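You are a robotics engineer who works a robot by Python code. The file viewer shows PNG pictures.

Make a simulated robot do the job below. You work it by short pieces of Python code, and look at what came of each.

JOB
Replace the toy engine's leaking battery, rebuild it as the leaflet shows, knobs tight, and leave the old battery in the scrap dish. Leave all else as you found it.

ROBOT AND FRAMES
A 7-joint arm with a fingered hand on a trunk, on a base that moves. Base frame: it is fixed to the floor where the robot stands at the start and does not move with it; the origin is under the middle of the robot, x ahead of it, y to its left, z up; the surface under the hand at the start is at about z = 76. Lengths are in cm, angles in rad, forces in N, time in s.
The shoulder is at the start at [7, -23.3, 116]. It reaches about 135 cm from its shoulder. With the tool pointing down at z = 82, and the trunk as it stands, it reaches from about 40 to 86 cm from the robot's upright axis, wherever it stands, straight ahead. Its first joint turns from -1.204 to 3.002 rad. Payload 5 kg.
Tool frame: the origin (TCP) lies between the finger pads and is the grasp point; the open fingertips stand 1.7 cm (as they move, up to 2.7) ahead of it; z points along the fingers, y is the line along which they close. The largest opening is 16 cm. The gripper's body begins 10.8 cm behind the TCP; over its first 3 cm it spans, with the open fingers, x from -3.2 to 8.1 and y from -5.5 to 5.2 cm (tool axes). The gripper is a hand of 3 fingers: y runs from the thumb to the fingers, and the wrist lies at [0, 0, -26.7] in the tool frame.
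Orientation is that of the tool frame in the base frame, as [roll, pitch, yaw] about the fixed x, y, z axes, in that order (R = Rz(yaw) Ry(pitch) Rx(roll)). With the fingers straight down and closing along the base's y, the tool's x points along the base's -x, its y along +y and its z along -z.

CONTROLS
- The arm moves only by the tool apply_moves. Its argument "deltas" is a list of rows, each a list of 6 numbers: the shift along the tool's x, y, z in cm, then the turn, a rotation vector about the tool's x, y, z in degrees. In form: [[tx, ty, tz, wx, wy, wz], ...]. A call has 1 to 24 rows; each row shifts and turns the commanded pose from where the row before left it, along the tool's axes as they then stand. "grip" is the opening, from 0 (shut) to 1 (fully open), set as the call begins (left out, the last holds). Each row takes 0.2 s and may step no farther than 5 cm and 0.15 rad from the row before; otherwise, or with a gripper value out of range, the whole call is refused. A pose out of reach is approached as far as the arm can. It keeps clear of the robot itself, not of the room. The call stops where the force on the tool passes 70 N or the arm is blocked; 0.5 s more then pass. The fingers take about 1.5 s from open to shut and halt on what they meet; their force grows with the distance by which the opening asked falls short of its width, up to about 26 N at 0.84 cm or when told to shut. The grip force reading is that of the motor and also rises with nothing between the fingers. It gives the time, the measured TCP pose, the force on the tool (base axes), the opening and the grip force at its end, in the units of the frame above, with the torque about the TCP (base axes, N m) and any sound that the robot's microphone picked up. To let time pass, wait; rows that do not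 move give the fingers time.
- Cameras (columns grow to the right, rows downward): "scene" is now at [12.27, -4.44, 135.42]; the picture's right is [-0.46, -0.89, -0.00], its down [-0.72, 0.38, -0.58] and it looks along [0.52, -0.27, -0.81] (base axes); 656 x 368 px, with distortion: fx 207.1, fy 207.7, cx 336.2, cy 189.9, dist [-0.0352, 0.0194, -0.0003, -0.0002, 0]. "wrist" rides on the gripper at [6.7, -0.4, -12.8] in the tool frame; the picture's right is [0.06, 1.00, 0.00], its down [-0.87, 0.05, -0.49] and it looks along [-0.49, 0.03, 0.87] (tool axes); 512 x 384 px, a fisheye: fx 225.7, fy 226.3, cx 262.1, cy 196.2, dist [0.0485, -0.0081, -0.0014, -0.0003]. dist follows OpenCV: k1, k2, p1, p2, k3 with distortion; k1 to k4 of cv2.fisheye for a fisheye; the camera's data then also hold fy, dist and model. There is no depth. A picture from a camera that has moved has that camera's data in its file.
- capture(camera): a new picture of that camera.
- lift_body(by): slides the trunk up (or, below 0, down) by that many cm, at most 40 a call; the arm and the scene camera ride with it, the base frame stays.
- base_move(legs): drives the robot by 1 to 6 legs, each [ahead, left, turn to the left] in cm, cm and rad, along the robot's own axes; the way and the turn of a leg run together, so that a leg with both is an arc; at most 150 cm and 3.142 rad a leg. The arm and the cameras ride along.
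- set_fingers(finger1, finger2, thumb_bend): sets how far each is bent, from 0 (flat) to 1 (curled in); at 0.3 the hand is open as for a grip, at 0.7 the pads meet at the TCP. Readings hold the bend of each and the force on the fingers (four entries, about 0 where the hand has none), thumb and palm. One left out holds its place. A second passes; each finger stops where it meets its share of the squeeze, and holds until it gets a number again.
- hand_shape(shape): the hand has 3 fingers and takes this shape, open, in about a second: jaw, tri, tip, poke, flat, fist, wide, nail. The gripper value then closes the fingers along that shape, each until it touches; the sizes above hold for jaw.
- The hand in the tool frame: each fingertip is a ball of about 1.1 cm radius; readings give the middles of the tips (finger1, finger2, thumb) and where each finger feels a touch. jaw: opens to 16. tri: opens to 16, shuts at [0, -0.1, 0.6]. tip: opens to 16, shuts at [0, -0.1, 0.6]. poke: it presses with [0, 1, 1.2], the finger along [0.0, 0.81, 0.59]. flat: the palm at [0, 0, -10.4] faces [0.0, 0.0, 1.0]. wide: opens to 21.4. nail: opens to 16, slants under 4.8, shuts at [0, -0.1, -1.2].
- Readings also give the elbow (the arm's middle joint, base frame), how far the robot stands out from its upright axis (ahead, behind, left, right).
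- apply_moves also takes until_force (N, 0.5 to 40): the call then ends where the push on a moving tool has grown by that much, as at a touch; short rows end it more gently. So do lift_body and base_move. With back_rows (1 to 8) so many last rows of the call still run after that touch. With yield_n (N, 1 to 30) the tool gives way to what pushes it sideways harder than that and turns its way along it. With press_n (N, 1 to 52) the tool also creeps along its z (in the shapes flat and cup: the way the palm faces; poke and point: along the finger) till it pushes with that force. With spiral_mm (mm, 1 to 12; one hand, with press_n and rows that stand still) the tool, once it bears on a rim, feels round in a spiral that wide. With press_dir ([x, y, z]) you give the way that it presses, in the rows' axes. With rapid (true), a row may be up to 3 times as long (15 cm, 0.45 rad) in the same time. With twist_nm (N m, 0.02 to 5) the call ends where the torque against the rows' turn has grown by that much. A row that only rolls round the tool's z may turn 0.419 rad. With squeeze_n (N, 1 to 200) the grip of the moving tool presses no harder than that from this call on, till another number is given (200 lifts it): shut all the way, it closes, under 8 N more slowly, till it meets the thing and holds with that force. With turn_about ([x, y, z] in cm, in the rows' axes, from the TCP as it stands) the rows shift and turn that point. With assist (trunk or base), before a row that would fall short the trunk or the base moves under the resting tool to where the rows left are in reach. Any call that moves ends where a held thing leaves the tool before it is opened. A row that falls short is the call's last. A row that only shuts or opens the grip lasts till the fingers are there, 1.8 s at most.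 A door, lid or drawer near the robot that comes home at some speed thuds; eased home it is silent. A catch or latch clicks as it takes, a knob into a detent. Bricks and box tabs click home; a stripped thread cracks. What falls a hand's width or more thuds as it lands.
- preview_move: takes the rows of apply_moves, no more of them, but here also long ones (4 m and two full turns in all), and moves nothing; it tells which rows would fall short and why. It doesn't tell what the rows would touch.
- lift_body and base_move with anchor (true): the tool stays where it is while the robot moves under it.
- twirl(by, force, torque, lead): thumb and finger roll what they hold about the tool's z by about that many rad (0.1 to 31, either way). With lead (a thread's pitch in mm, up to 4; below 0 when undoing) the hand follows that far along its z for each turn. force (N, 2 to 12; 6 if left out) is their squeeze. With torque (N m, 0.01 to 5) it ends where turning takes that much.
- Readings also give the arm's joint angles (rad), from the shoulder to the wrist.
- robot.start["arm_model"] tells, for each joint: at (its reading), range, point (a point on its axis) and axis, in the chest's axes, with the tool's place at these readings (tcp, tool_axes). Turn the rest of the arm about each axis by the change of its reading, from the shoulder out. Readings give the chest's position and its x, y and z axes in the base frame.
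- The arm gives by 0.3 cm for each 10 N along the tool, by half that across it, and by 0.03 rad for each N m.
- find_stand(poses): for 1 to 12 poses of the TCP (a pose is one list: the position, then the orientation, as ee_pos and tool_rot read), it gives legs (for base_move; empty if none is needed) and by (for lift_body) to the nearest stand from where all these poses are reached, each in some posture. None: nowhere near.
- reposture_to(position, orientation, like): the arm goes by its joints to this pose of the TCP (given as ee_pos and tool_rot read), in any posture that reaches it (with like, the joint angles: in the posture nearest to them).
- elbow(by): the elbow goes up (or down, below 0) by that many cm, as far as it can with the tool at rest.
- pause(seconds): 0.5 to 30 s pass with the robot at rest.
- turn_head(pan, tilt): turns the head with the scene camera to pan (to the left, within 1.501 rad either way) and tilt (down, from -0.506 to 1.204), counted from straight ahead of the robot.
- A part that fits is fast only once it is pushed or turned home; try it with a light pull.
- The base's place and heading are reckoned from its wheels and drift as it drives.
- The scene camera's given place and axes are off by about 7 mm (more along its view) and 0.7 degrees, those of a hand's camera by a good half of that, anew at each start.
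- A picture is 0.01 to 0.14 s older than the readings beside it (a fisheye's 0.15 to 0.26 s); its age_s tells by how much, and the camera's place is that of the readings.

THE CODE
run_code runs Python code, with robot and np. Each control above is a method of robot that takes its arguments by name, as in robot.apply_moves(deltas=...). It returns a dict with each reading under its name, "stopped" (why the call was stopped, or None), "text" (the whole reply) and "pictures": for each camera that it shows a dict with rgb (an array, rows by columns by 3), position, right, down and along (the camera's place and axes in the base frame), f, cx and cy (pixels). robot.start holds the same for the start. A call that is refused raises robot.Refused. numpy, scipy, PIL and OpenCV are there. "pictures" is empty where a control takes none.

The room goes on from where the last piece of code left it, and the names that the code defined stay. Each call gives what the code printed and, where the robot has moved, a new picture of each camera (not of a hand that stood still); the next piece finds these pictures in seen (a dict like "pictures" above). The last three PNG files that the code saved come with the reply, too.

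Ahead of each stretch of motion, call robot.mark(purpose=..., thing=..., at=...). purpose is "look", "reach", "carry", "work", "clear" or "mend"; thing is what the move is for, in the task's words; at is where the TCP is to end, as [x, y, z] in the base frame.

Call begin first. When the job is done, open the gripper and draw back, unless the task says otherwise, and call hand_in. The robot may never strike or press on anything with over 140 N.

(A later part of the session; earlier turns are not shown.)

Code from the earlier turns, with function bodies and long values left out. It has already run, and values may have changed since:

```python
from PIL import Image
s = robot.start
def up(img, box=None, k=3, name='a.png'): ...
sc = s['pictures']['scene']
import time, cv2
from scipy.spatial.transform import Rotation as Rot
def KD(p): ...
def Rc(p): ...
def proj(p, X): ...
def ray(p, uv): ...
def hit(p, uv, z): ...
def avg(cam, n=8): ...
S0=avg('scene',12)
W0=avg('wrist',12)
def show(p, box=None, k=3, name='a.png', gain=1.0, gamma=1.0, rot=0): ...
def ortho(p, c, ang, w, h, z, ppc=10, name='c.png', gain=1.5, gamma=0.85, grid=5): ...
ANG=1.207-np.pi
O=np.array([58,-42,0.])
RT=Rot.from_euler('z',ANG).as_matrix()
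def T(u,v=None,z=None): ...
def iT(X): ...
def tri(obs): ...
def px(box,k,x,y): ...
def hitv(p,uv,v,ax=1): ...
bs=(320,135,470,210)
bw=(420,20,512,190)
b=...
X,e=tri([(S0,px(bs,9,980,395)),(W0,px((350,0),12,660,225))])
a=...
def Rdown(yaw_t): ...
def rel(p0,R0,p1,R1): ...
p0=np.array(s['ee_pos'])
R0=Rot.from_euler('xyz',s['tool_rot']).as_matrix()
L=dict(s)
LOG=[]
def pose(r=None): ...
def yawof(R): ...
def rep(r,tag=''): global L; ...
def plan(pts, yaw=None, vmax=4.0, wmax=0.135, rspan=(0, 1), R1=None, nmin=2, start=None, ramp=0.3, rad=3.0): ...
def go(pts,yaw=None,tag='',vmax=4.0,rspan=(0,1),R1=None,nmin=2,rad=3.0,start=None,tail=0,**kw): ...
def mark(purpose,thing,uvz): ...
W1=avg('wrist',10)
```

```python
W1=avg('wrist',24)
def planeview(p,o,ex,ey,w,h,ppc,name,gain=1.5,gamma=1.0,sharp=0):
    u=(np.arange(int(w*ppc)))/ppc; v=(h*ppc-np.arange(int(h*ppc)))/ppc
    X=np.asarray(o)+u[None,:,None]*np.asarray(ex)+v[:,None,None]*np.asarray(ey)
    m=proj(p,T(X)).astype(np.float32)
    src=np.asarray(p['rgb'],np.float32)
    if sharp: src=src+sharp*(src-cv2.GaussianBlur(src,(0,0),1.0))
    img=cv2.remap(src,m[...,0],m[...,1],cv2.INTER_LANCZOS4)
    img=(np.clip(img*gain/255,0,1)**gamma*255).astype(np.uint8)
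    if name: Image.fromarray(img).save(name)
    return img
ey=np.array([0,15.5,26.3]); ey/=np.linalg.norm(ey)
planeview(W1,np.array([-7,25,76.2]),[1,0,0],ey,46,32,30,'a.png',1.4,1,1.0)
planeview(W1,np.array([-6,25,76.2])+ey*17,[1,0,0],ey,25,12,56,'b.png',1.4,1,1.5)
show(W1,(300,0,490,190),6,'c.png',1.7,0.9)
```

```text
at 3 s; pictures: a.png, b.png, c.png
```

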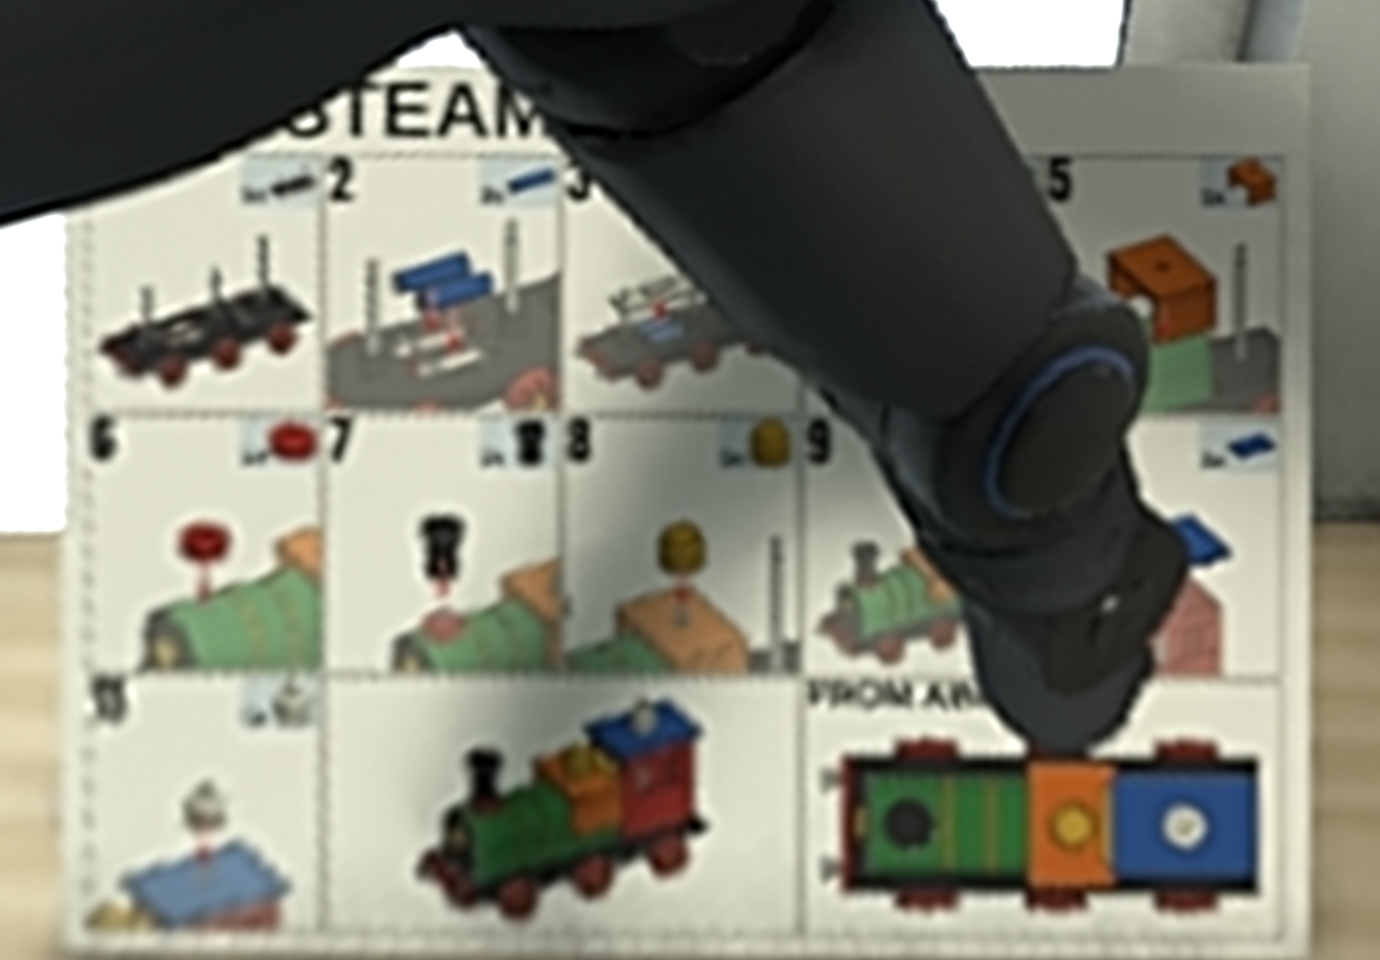

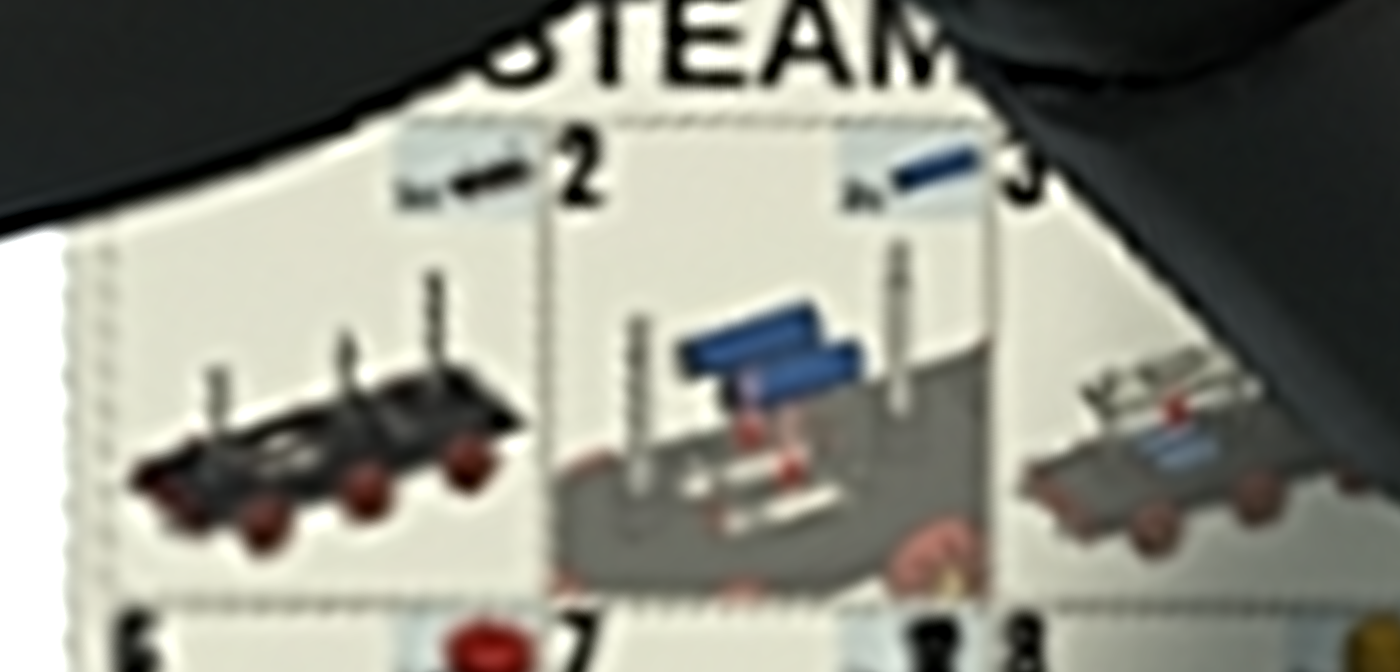

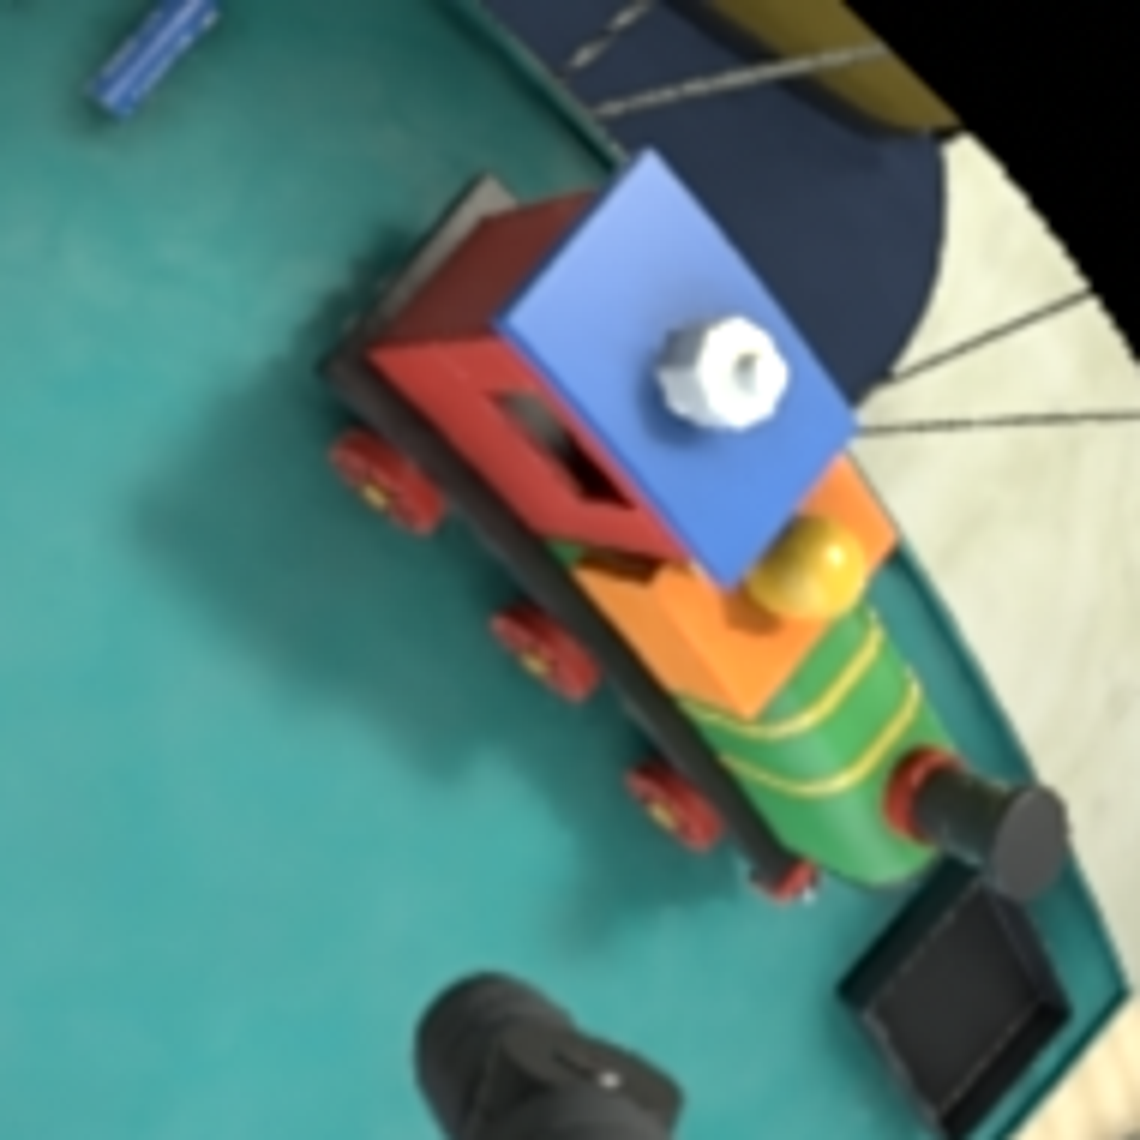

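```python
POSES={'W0':pose(s),'W1':pose()}
W0['tool']=POSES['W0']; W1['tool']=POSES['W1']
def wpic(n=10):
    p=avg('wrist',n); p['tool']=pose(); p['tips']=np.array(L['fingertips']); return p
W1['tips']=np.array(L['fingertips']); W0['tips']=np.array(s['fingertips'])
go([(6,-12,101)],yaw=0,tag='over')
W2=wpic(); print(L['joint angles'],L['elbow'])
show(W2,(130,60,400,350),4,'a.png',1.6,0.9)
```

```text
over t 5.7 uvz [  6.19 -12.01 100.9 ] yaw -0.001 tilt [0.002, -0.003] F [ 0.6 -0.5 -0.2] tq [0.02, 0.06, 0.01] gap 15.99 gf 0.1 stop None
    finger forces: [0.0, 0.0, 0.0, 0.1, 0.0, 0.1]
    fingertips: [[1.58, 8.97, 0.6], [-1.48, 8.99, 0.6], [0.1, -9.13, 0.44]]
    joints allow a turn about the tool's z of: [3.142, -2.793]
[-0.007, 2.21, 0.18, 2.45, -1.138, 0.506, -0.152] [10.61, -67.65, 150.32]
at 6 s; pictures: scene, wrist, a.png
```

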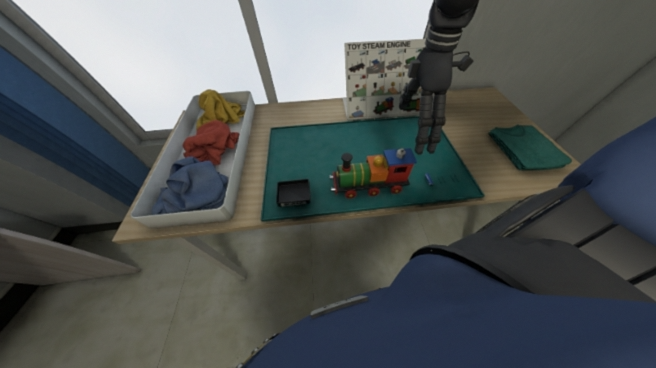

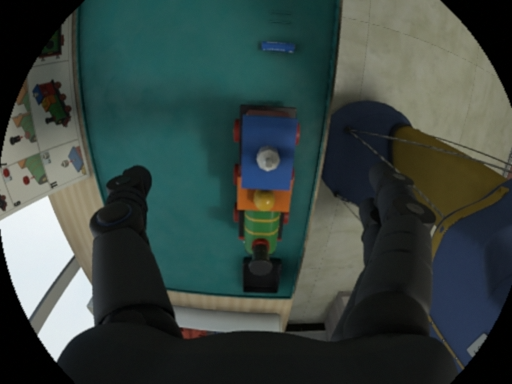

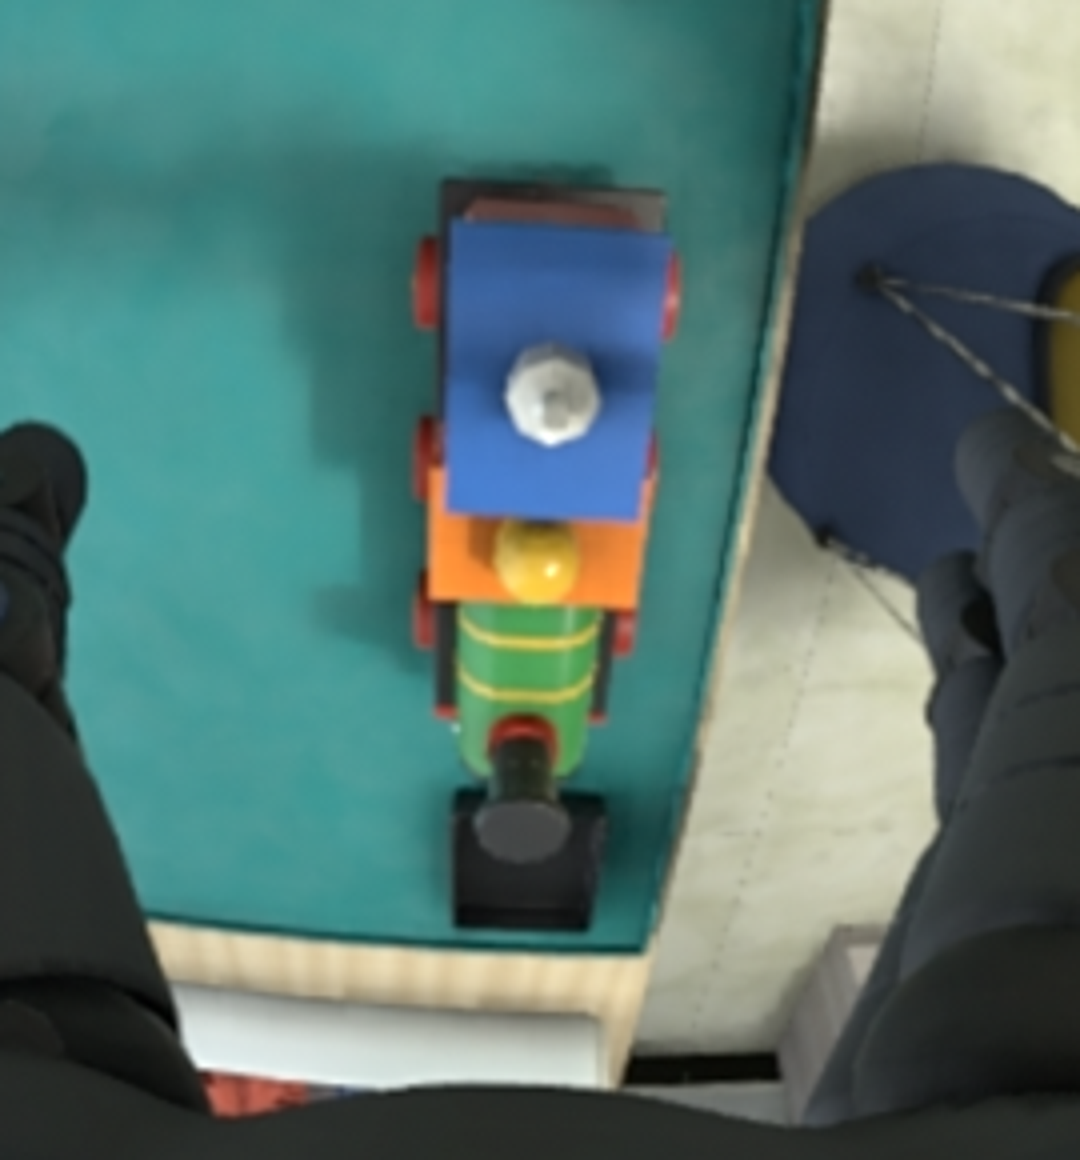

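```python
def zoom(p,box,k,name='a.png',gain=1.6,gamma=0.9,pts=None,lines=None,step=10,ret=False):
    src=np.asarray(p['rgb'],np.float32)
    w=int((box[2]-box[0])*k); h=int((box[3]-box[1])*k)
    mx,my=np.meshgrid(box[0]+np.arange(w)/k,box[1]+np.arange(h)/k)
    img=cv2.remap(src,mx.astype(np.float32),my.astype(np.float32),cv2.INTER_CUBIC)
    img=(np.clip(img*gain/255,0,1)**gamma*255).astype(np.uint8).copy()
    for g in range(-(-box[0]//step)*step,box[2],step):
        x=int((g-box[0])*k); cv2.line(img,(x,0),(x,8),(255,255,0),1); cv2.putText(img,str(g),(x+2,20),0,0.4,(255,255,0),1)
    for g in range(-(-box[1]//step)*step,box[3],step):
        y=int((g-box[1])*k); cv2.line(img,(0,y),(8,y),(255,255,0),1); cv2.putText(img,str(g),(10,y+4),0,0.4,(255,255,0),1)
    f=lambda q:(int(round((q[0]-box[0])*k*8)),int(round((q[1]-box[1])*k*8)))
    for q in (pts if pts is not None else []): cv2.circle(img,f(q),16,(255,0,255),1,cv2.LINE_AA,3)
    for ln in (lines or []): cv2.polylines(img,[np.array([f(q) for q in ln],np.int32)],False,(255,0,255),1,cv2.LINE_AA,3)
    if ret: return img
    Image.fromarray(img).save(name)
z=lambda b,k,x,y:(b[0]+x/k,b[1]+y/k)
b1=(300,0);b2=(130,60)
OBS={
'roofRN':[(W1,px(b1,6,651,145)),(W2,px(b2,4,672,235))],
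'roofRF':[(W1,px(b1,6,497,320)),(W2,px(b2,4,451,220))],
'roofFF':[(W1,px(b1,6,731,587)),(W2,px(b2,4,447,511))],
'roofFN':[(W1,px(b1,6,861,420)),(W2,px(b2,4,640,521))],
'chRN':[(W1,px(b1,6,492,174)),(W2,px(b2,4,666,191)),(W0,px(bw,6,238,115))],
'tankFF':[(W1,px(b1,6,750,718)),(W2,px(b2,4,430,599))],
'tankFN':[(W1,px(b1,6,897,538)),(W2,px(b2,4,638,608))],
'chim':[(W1,px(b1,6,1028,842)),(W2,px(b2,4,523,830))],
'matFL':[(W1,px(b1,6,1128,993)),(W2,px(b2,4,643,952))],
}
for n,o in OBS.items():
    X,e=tri(o); print(n,iT(X),e)
zoom(W2,(225,95,315,220),9,'a.png')
zoom(W1,(345,15,465,135),9,'b.png')
tipw=lambda p:(p['tool'][0]+p['tips']@p['tool'][1].T)
zoom(W2,(90,140,450,250),4,'c.png',2.2,0.7,pts=proj(W2,tipw(W2)))
```

```text
roofRN [  9.11 -15.78  89.35] [array([-0.2, -0. ]), array([0.1, 0.2])]
roofRF [ 9.   -9.8  88.62] [array([-0.2, -0.1]), array([0.1, 0.2])]
roofFF [ 0.1  -9.94 88.84] [array([-0.4, -0.3]), array([0. , 0.6])]
roofFN [  0.32 -15.91  89.15] [array([-0.3, -0.1]), array([0.1, 0.3])]
chRN [  9.07 -16.98  79.62] [array([-0.8, -0.1]), array([-0.3,  1.1]), array([ 0.2, -0.7])]
tankFF [-4.88 -9.2  86.13] [array([-0.3, -0.1]), array([0.1, 0.3])]
tankFN [ -5.14 -16.87  85.74] [array([-0.5, -0.4]), array([0.1, 0.8])]
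chim [-12.51 -13.04  90.09] [array([-0.4, -0.2]), array([0.1, 0.5])]
matFL [-41.93 -23.38  74.86] [array([-0.7, -0.4]), array([0.3, 0.8])]
at 6 s; pictures: a.png, b.png, c.png
```

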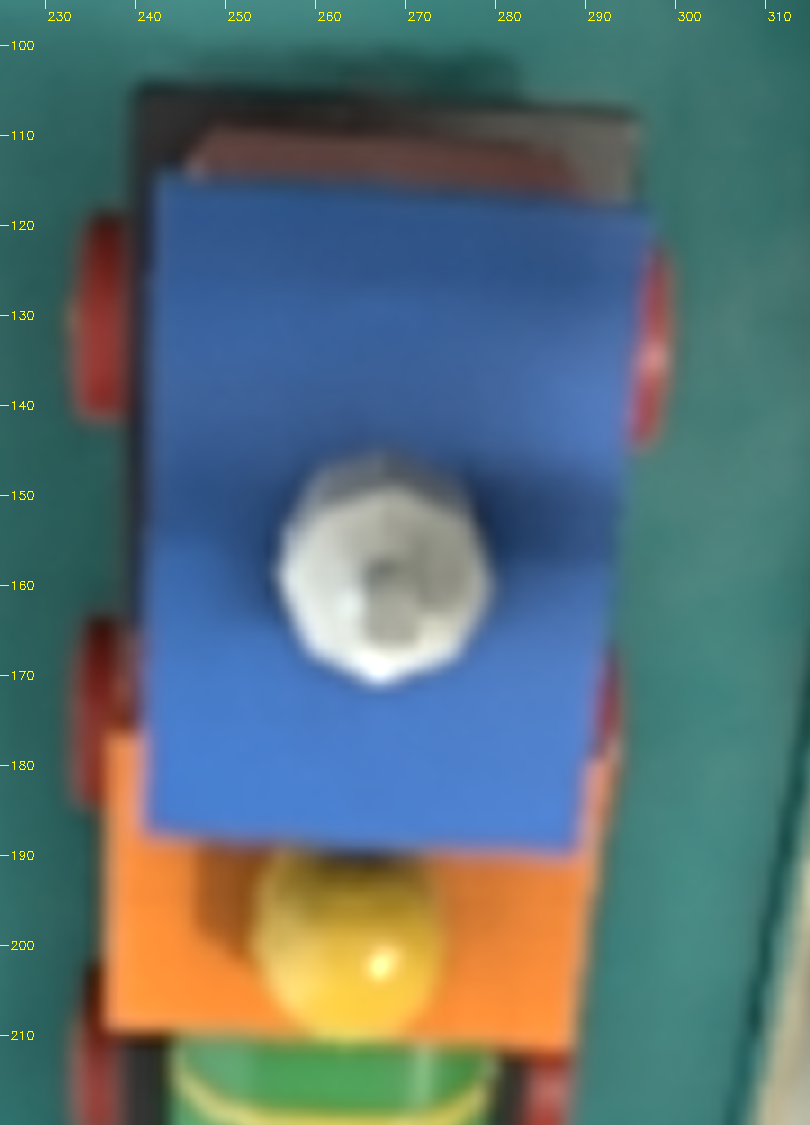

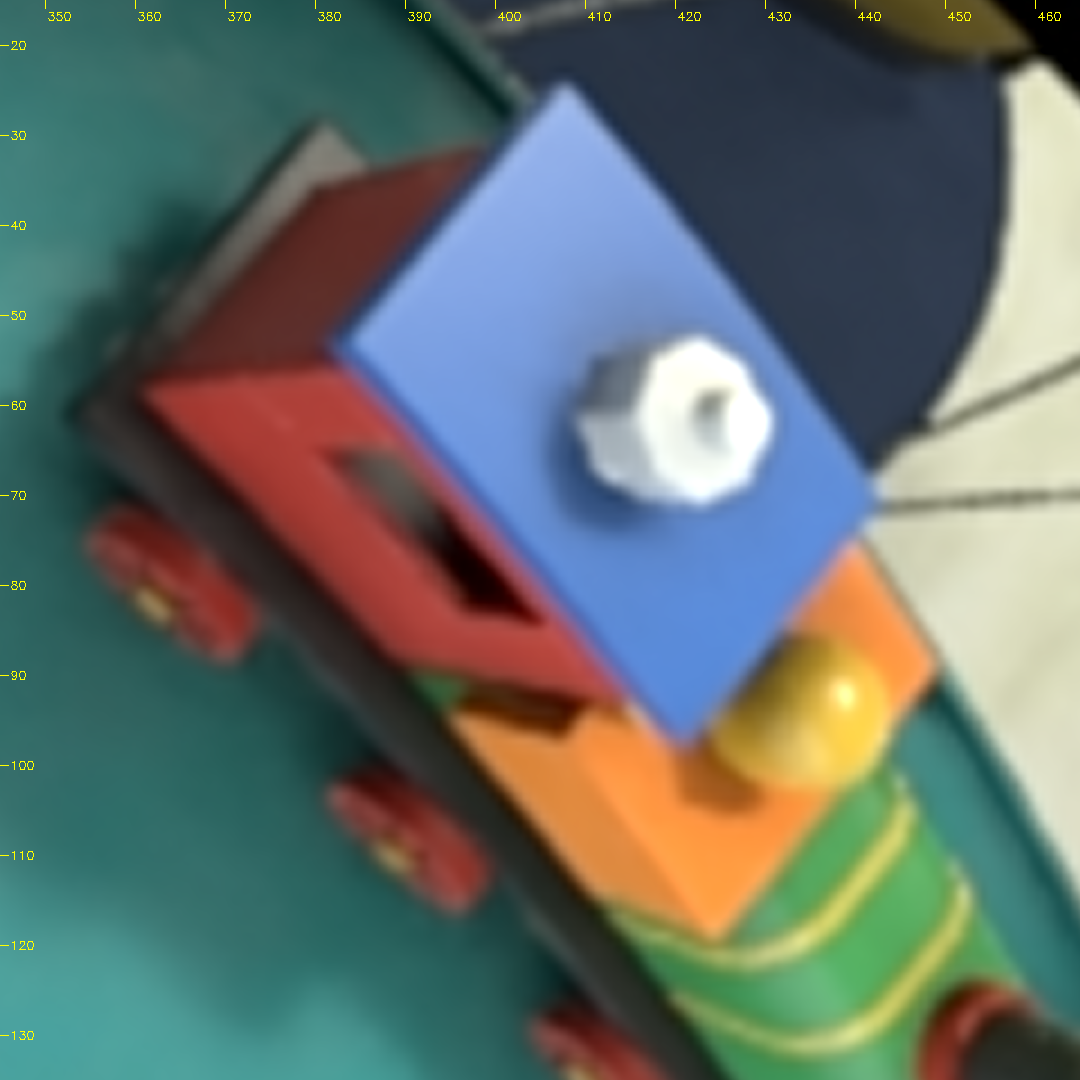

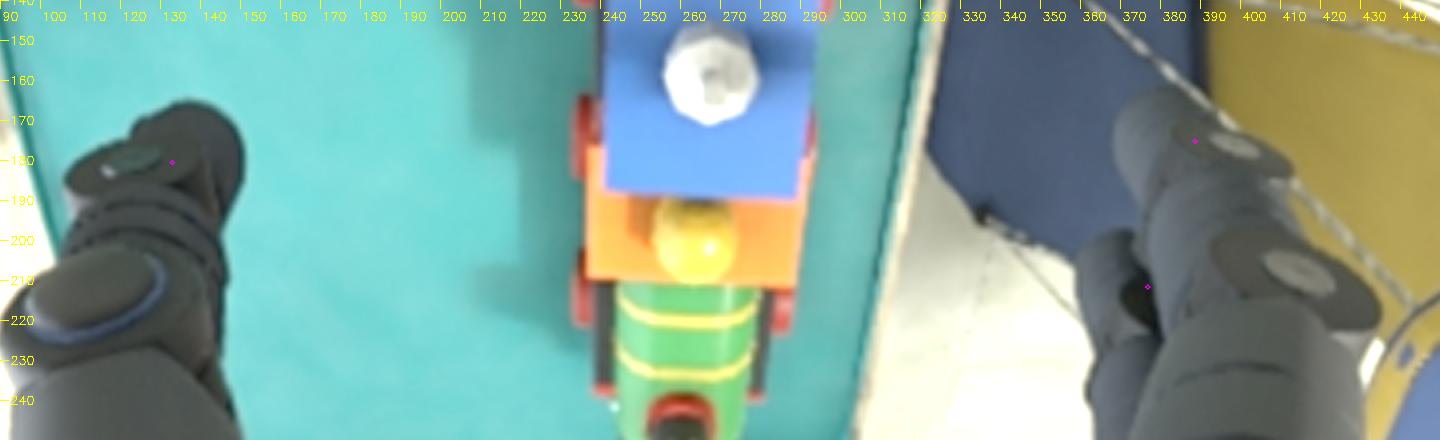

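```python
def tiles(items,name='a.png',r=10,k=14,cols=5,gain=1.8,gamma=0.8):
    ims=[]
    for p,uv in items:
        c=np.round(uv).astype(int)
        im=zoom(p,(c[0]-r,c[1]-r,c[0]+r,c[1]+r),k,gain=gain,gamma=gamma,pts=[uv],step=5,ret=True); ims.append(im)
    while len(ims)%cols: ims.append(ims[0]*0)
    Image.fromarray(np.vstack([np.hstack(ims[i:i+cols]) for i in range(0,len(ims),cols)])).save(name)
it=[(W0,(218.5,168.5)),(W1,(143.5,121.5)),(S0,(434,114)),(W0,(205,172.5)),(W1,(133.5,124.5)),
    (W1,(289.5,224.5)),(W2,(89,177)),(S0,(348,119)),(W2,(291,298)),(W1,(487.6,165)),
    (S0,(261,221)),(S0,(484,197)),(S0,(270,127)),(W2,(112,286)),(W0,(455,266))]
tiles(it)
```

```text
at 6 s; pictures: a.png
```

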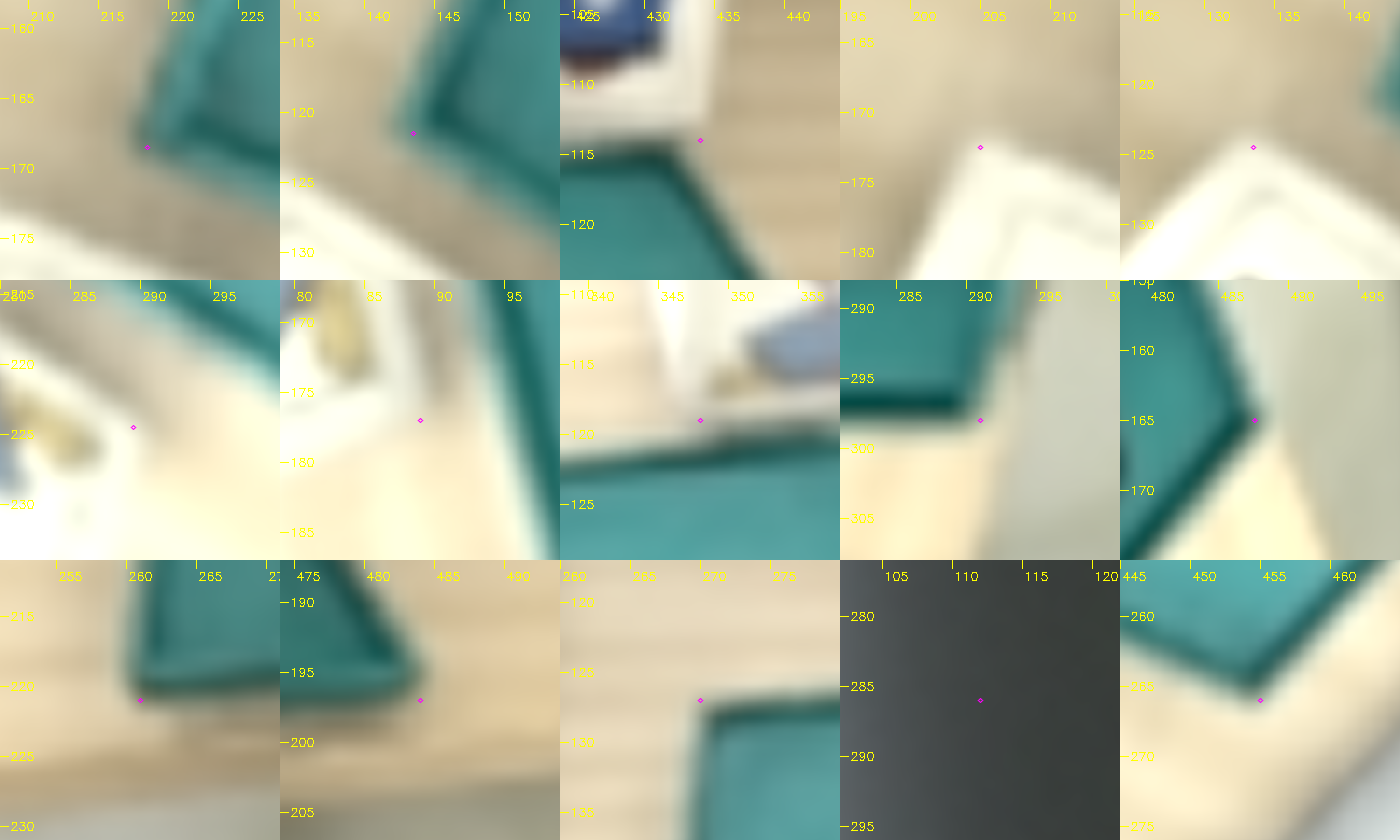

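```python
from scipy.optimize import least_squares
def corr(p,c):
    # c: shift (3, camera axes, cm) and rotvec (3, camera axes)
    q=dict(p); R=Rc(p); q['position']=p['position']+R@c[:3]; Rn=R@Rot.from_rotvec(c[3:6]).as_matrix()
    q['right'],q['down'],q['along']=Rn[:,0],Rn[:,1],Rn[:,2]; return q
A1=lambda x,y:z((345,15),9,x,y); A2=lambda x,y:z((225,95),9,x,y)
par=dict(eu=4.6,ev=-12.9,ea=0.0,rl=4.4,rw=3.0,rz=89,cu=4.5,cw=4,cz=79.6,tu=-9.6,tw=3.9,tz=86,chu=-17,chz=90,
         mL=-41,mR=35,mF=-23,mB=23,mz=76.3,ma=0.0,lRu=36.5,lRv=25,lRz=76,lLu=-5,lLv=25)
def E(q,a,b,c):
    ca,sa=np.cos(q['ea']),np.sin(q['ea']); return T(q['eu']+a*ca-b*sa,q['ev']+a*sa+b*ca,c)
def M(q,a,b):
    ca,sa=np.cos(q['ma']),np.sin(q['ma']); return T(a*ca-b*sa,a*sa+b*ca,q['mz'])
OB=[
(lambda q:E(q,q['rl'],-q['rw'],q['rz']),[(W1,A1(566,80)),(W2,A2(655,212)),(S0,px(bs,9,868,240))]),
(lambda q:E(q,q['rl'],q['rw'],q['rz']),[(W1,A1(345,347)),(W2,A2(156,175)),(S0,px(bs,9,820,118))]),
(lambda q:E(q,-q['rl'],q['rw'],q['rz']),[(W1,A1(686,743)),(W2,A2(145,835)),(S0,px(bs,9,574,140))]),
(lambda q:E(q,-q['rl'],-q['rw'],q['rz']),[(W1,A1(882,497)),(W2,A2(577,855)),(S0,px(bs,9,622,265))]),
(lambda q:E(q,q['cu'],-q['cw'],q['cz']),[(W1,A1(321,119)),(W2,A2(640,108)),(W0,px(bw,6,238,115))]),
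(lambda q:E(q,q['cu'],q['cw'],q['cz']),[(W2,A2(135,83))]),
(lambda q:E(q,q['tu'],q['tw'],q['tz']),[(W1,A1(718,940)),(W2,A2(105,1029)),(S0,px(bs,9,420,188))]),
(lambda q:E(q,q['tu'],-q['tw'],q['tz']),[(W1,A1(940,665)),(W2,A2(572,1050))]),
(lambda q:E(q,q['chu'],0,q['chz']),[(W1,px(b1,6,1028,842)),(W2,px(b2,4,523,830)),(S0,px(bs,9,242,197))]),
(lambda q:M(q,q['mR'],q['mB']),[(W0,(217.3,168.7)),(W1,(141.6,121.7)),(S0,(432.2,114.2))]),
(lambda q:M(q,q['mL'],q['mF']),[(W2,(290.6,298.4)),(W1,(488.2,165.2)),(S0,(259.8,220.8))]),
(lambda q:M(q,q['mL'],q['mB']),[(W0,(455,266.5)),(S0,(269.8,127.3))]),
(lambda q:M(q,q['mR'],q['mF']),[(S0,(485,196.3))]),
(lambda q:T(q['lRu'],q['lRv'],q['lRz']),[(W0,(204.7,171.3)),(W1,(133.3,123.5))]),
]
def BA(OB,par,extra=None,pw=(0.25,0.005),verbose=True):
    keys=list(par)
    def res(x,ret=False):
        q=dict(zip(keys,x[12:])); r=[]; det=[]
        for f,obs in OB:
            X=f(q)
            for o in obs:
                p,uv=o[:2]; w=o[2] if len(o)>2 else 1
                isw=p['model']=='fisheye'
                e=proj(corr(p,x[:6] if isw else x[6:12]),X)-uv; det.append(e)
                r+=list(e*w/(0.5 if isw else 0.6))
        r+=list(x[:3]/pw[0])+list(x[3:6]/pw[1])+list(x[6:9]/0.6)+list(x[9:12]/0.01)
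        r+=list((x[12:]-np.array([par[k] for k in keys]))/30)
        if extra: r+=list(extra(q,x))
        return det if ret else np.array(r)
    o=least_squares(res,np.r_[np.zeros(12),[par[k] for k in keys]],loss='soft_l1',f_scale=2)
    sd=np.sqrt(np.diag(np.linalg.inv(o.jac.T@o.jac)))
    if verbose:
        print('wrist',o.x[:3],np.degrees(o.x[3:6]),'sd',sd[:3],np.degrees(sd[3:6])); print('scene',o.x[6:9],np.degrees(o.x[9:12]))
        print({k:(round(v,3),round(e,2)) for k,v,e in zip(keys,o.x[12:].tolist(),sd[12:].tolist())})
        print(np.round(np.array(res(o.x,True)),1).tolist())
    return o.x[:6],o.x[6:12],dict(zip(keys,o.x[12:]))
CW,CS,Q=BA(OB,par)
print(proj(corr(W2,CW),tipw(W2)))
```

```text
wrist [-0.13 -0.12 -0.14] [-0.31 -0.01 -0.01] sd [0.1  0.18 0.23] [0.18 0.16 0.18]
scene [-0.67 -0.05  0.45] [-0.36 -0.32  0.07]
{'eu': (4.716, 0.16), 'ev': (-12.719, 0.11), 'ea': (0.005, 0.0), 'rl': (4.413, 0.04), 'rw': (3.014, 0.03), 'rz': (89.159, 0.31), 'cu': (4.472, 0.08), 'cw': (4.14, 0.06), 'cz': (79.653, 0.33), 'tu': (-9.36, 0.11), 'tw': (3.748, 0.05), 'tz': (86.517, 0.33), 'chu': (-16.652, 0.16), 'chz': (90.698, 0.32), 'mL': (-40.886, 0.47), 'mR': (35.065, 0.13), 'mF': (-22.892, 0.19), 'mB': (23.634, 0.23), 'mz': (76.161, 0.38), 'ma': (0.003, 0.0), 'lRu': (36.947, 0.19), 'lRv': (25.489, 0.29), 'lRz': (75.404, 0.56), 'lLu': (-5.0, 30.0), 'lLv': (25.0, 30.0)}
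[[-0.4, 0.6], [0.2, -0.3], [0.7, 0.1], [0.5, -0.6], [-0.0, 0.3], [-0.4, -0.2], [0.0, 0.1], [-0.4, -0.2], [-0.1, -0.2], [-0.2, 0.2], [0.4, -0.0], [-0.4, -0.0], [-0.1, 0.1], [-0.2, 0.4], [0.1, -0.3], [-0.1, -0.3], [-0.0, 0.1], [0.1, 0.0], [0.2, 0.2], [-0.0, -0.2], [0.0, 0.1], [0.2, -0.3], [-0.3, 0.1], [-0.1, 0.4], [-0.3, 0.3], [0.5, -0.2], [0.4, 0.3], [0.1, 0.4], [0.1, -0.3], [-0.1, -0.3], [-0.3, -0.0], [0.0, 0.2], [-0.2, -0.3], [-0.1, 0.4], [0.3, -0.4]]
[[389.28 176.07]
 [377.36 211.97]
 [135.51 181.17]]
at 6 s; pictures: none, as the robot has not moved
```

```python
c0,c1,c2,cs=corr(W0,CW),corr(W1,CW),corr(W2,CW),corr(S0,CS)
for n,o in dict(ring=[(c1,A1(706,420)),(c2,A2(385,585))],vertF=[(c1,A1(735,490)),(c2,A2(379,688))],dome=[(c1,A1(812,712)),(c2,A2(349,940))],dometop=[(c1,A1(812,712)),(c2,A2(349,940)),(cs,px(bs,9,535,225))]).items():
    X,e=tri(o); print(n,iT(X),e)
def circ(u,v,zz,r,n=40,a0=0): 
    a=np.linspace(0,2*np.pi,n+1)+a0; return T(np.stack([u+r*np.cos(a),v+r*np.sin(a),a*0+zz],1))
def cyl(p,u,v,zs,r,n=40): 
    return [proj(p,circ(u,v,zz,rr,n)) for zz,rr in zip(zs,np.broadcast_to(r,len(zs)))]
def model(p): return cyl(p,4.72,-12.72,[89.16,91.0],1.25,8)+cyl(p,-2.2,-12.75,[86.5,88.3],1.4)+cyl(p,-11.93,-12.8,[90.7,86.6,85.9],[1.75,1.45,1.45])
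zoom(W1,(385,35,495,160),9,'a.png',lines=model(c1))
zoom(W2,(225,135,305,285),8,'b.png',lines=model(c2))
zoom(S0,(330,140,420,200),14,'c.png',lines=model(cs))
```

```text
ring [  4.71 -12.71  90.95] [array([-0.1,  0. ]), array([0.2, 0.1])]
vertF [  3.11 -12.78  90.2 ] [array([0.1, 0.4]), array([ 0.3, -0.4])]
dome [ -2.07 -12.74  87.84] [array([-0.3, -0.2]), array([0.1, 0.4])]
dometop [ -1.77 -12.68  88.2 ] [array([-0.1, -1. ]), array([-0.2, -0.2]), array([-0.4, -0.2])]
at 6 s; pictures: a.png, b.png, c.png
```

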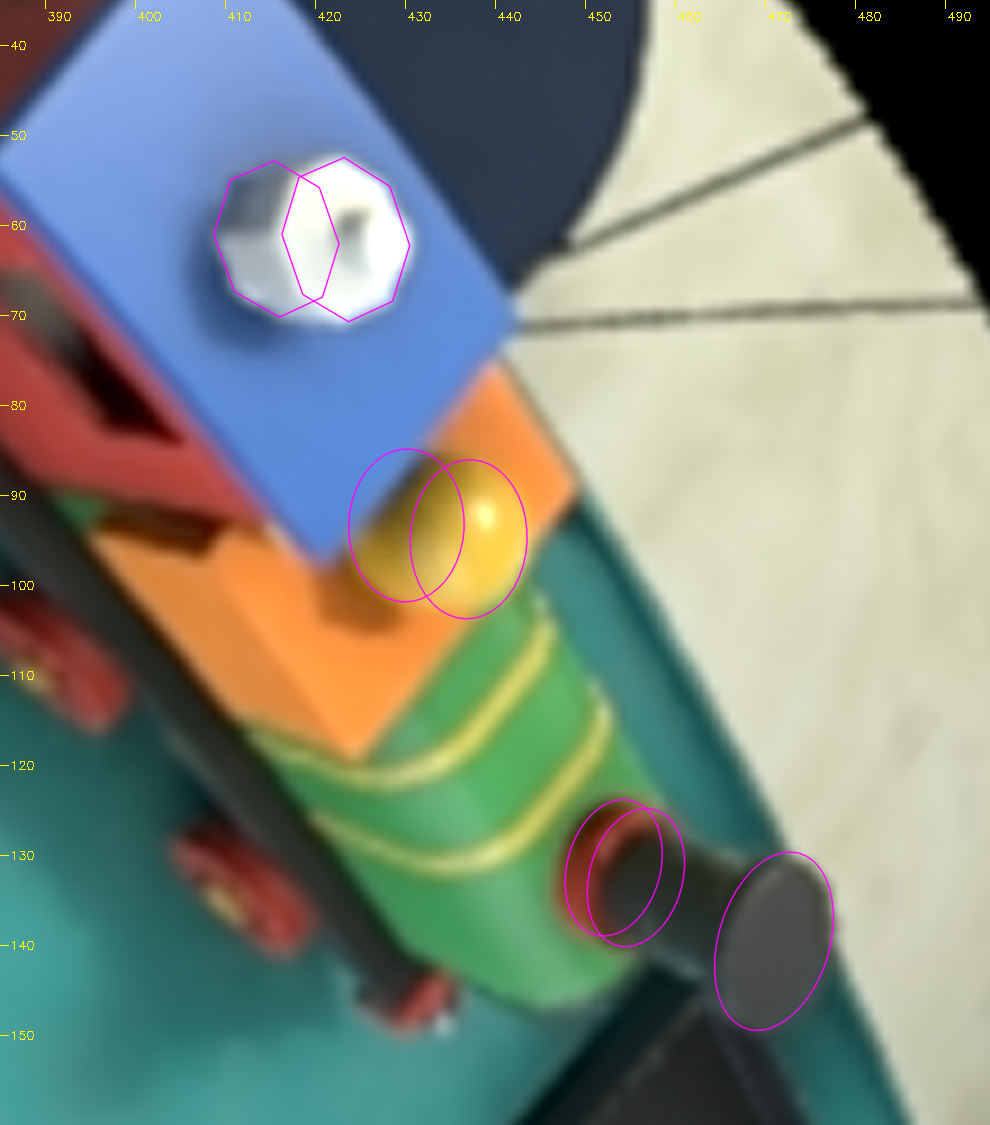

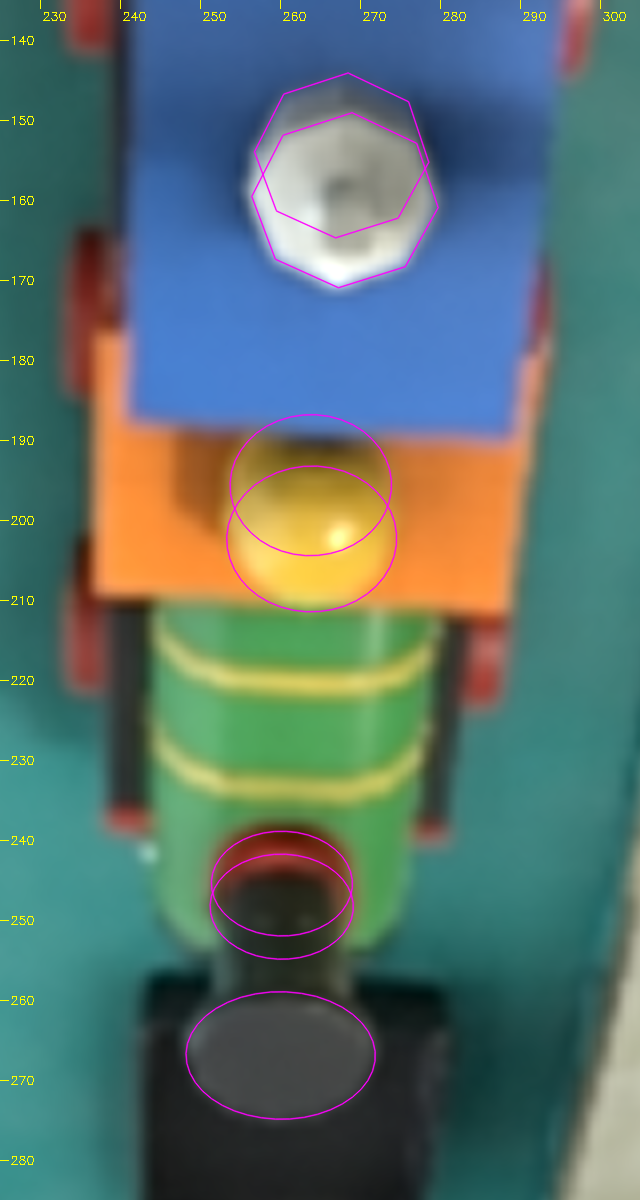

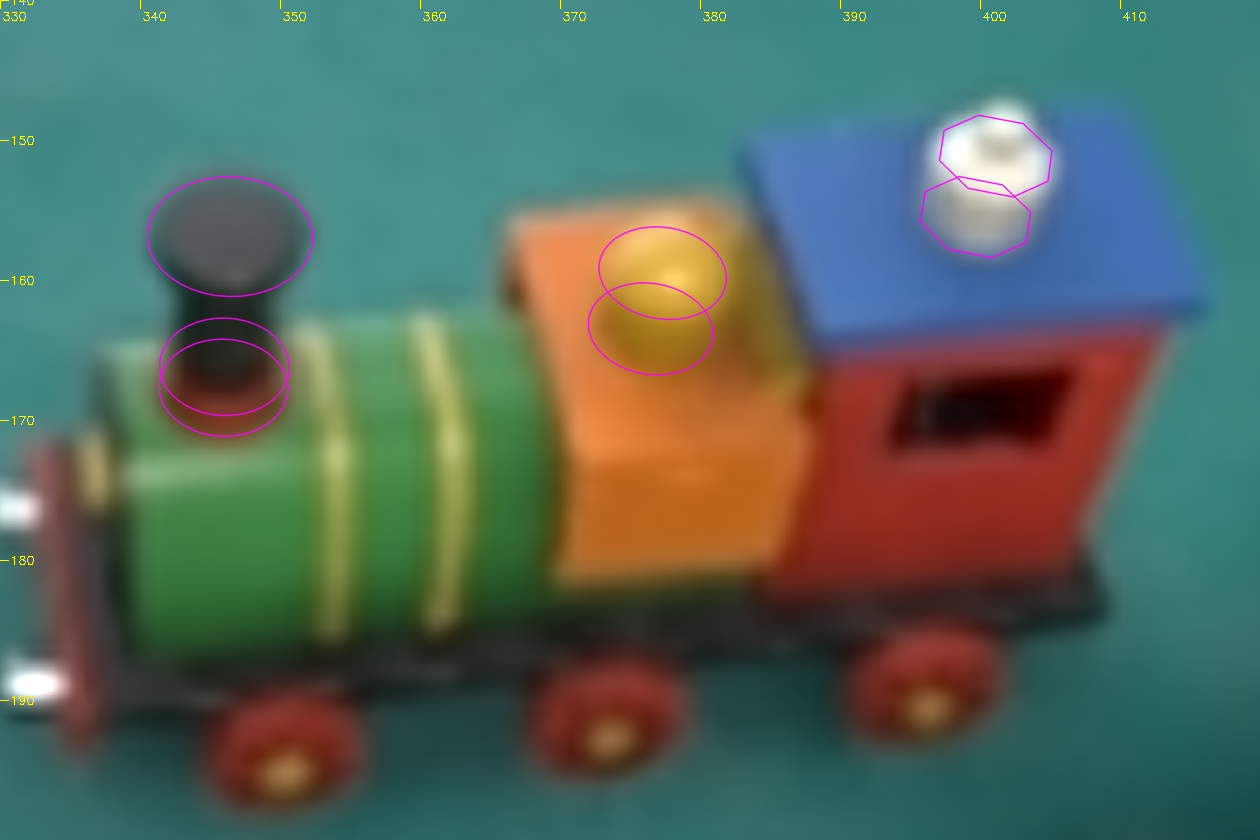

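```python
go([(4.72,-12.72,94)],yaw=0,tag='pre',grip=0.225,vmax=2.0)
W3=wpic(); c3=corr(W3,CW)
zoom(W3,(170,90,360,280),6,'a.png',lines=model(c3),pts=proj(c3,tipw(W3)))
print(L['bend'],L['joint angles'],L['chest position'])
```

```text
pre t 7.1 uvz [  4.76 -12.81  93.93] yaw 0.008 tilt [-0.005, 0.003] F [-0.4 -0.  -0.6] tq [0.02, 0.01, -0.03] gap 8.61 gf 0.1 stop None
    finger forces: [0.0, 0.0, 0.0, 0.1, 0.0, 0.1]
    fingertips: [[1.59, 4.67, 0.59], [-1.55, 4.67, 0.67], [0.04, -5.83, 0.57]]
    joints allow a turn about the tool's z of: [2.967, -2.793]
[0.52, 0.52, 0.46] [-0.155, 2.18, 0.188, 2.499, -1.068, 0.339, -0.087] [0.24, -0.68, 115.96]
at 8 s; pictures: scene, wrist, a.png
```

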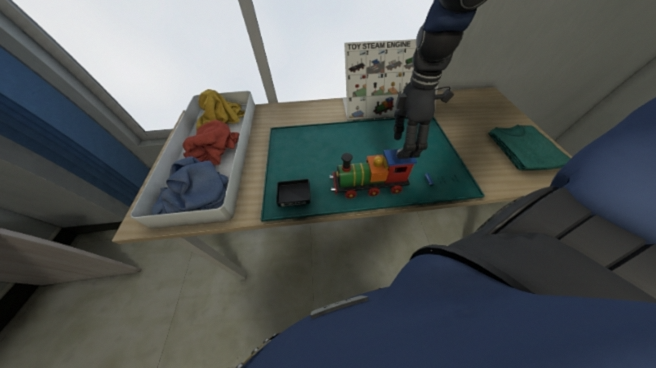

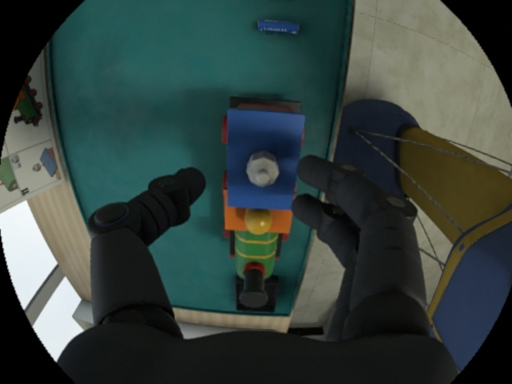

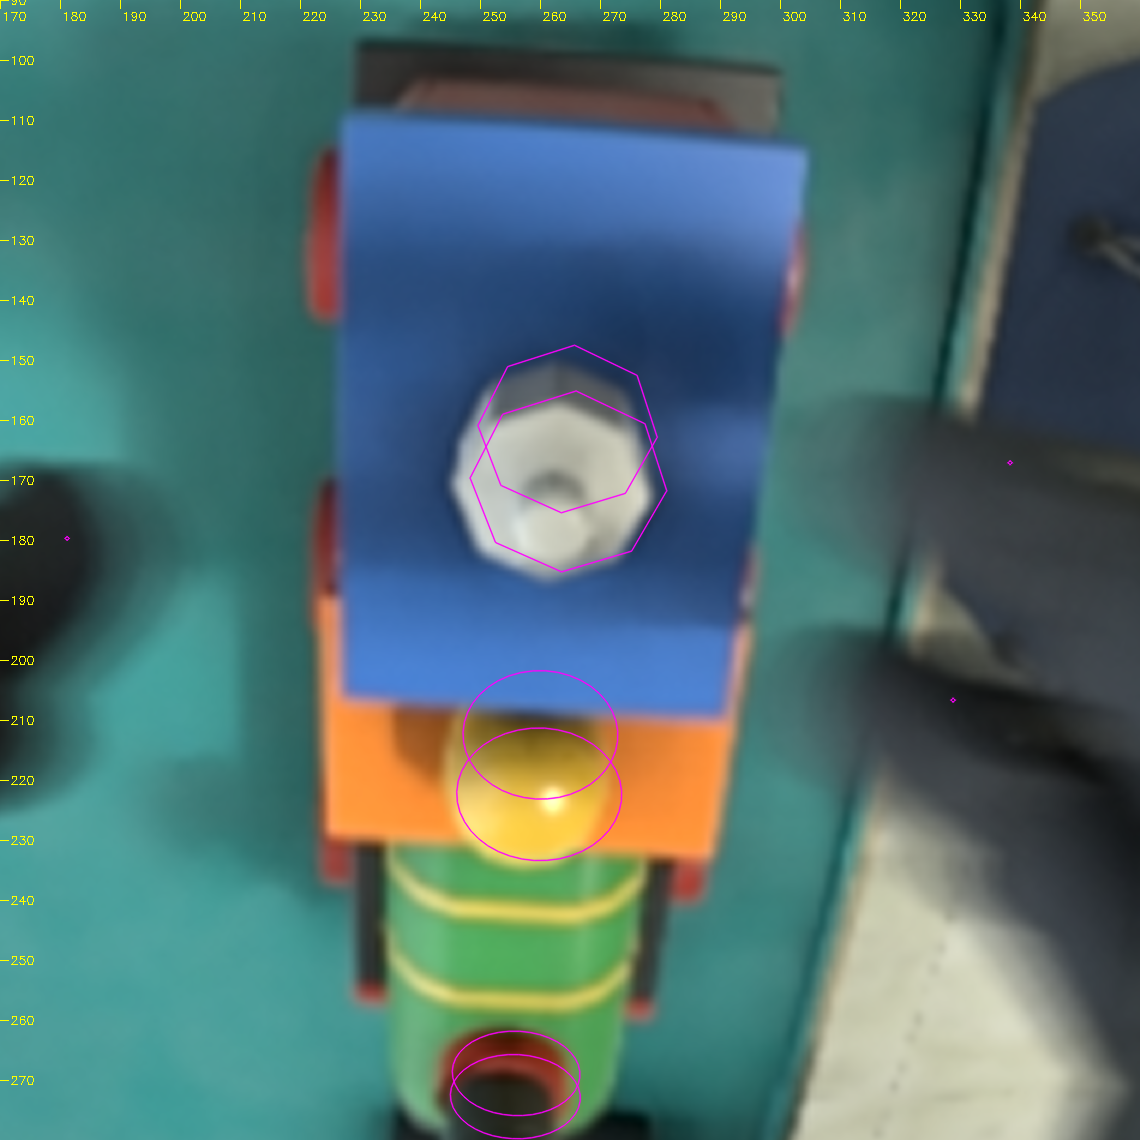

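```python
r=robot.capture(camera='wrist'); print({k:v for k,v in r.items() if k!='pictures'}); print({k:v for k,v in r['pictures']['wrist'].items() if k!='rgb'})
print(open('now.json').read()[:1500])
for p in (W0,W1,W2,W3):
    tp,tR=p['tool']; print(tR.T@(p['position']-tp), np.round(tR.T@Rc(p),4).tolist())
```

```text
{'stopped': None, 'text': 'taken', 'taken': ''}
{'position': array([ 42.5 , -48.28, 106.69]), 'right': array([-0.96,  0.29, -0.  ]), 'down': array([0.25, 0.83, 0.5 ]), 'along': array([ 0.15,  0.47, -0.87]), 'f': 225.7, 'cx': 262.1, 'cy': 196.2, 'fy': 226.3, 'dist': array([ 0.05, -0.01, -0.  , -0.  ]), 'model': 'fisheye', 'age_s': 0.246}
{"scene": "pics/089_scene", "wrist": "pics/089_wrist"}
[  6.75  -0.4  -12.71] [[0.0622, -0.8695, -0.4902], [0.9981, 0.0542, 0.0304], [0.0003, -0.491, 0.8711]]
[  6.74  -0.56 -12.77] [[0.0624, -0.8696, -0.4898], [0.9981, 0.0543, 0.0306], [0.0001, -0.4908, 0.8714]]
[  6.82  -0.34 -12.75] [[0.063, -0.8695, -0.4899], [0.998, 0.0551, 0.0306], [0.0004, -0.4909, 0.8713]]
[  6.57  -0.55 -12.79] [[0.0605, -0.8692, -0.4907], [0.9982, 0.0528, 0.0296], [0.0001, -0.4916, 0.8708]]
at 8 s; pictures: none, as the robot has not moved
```

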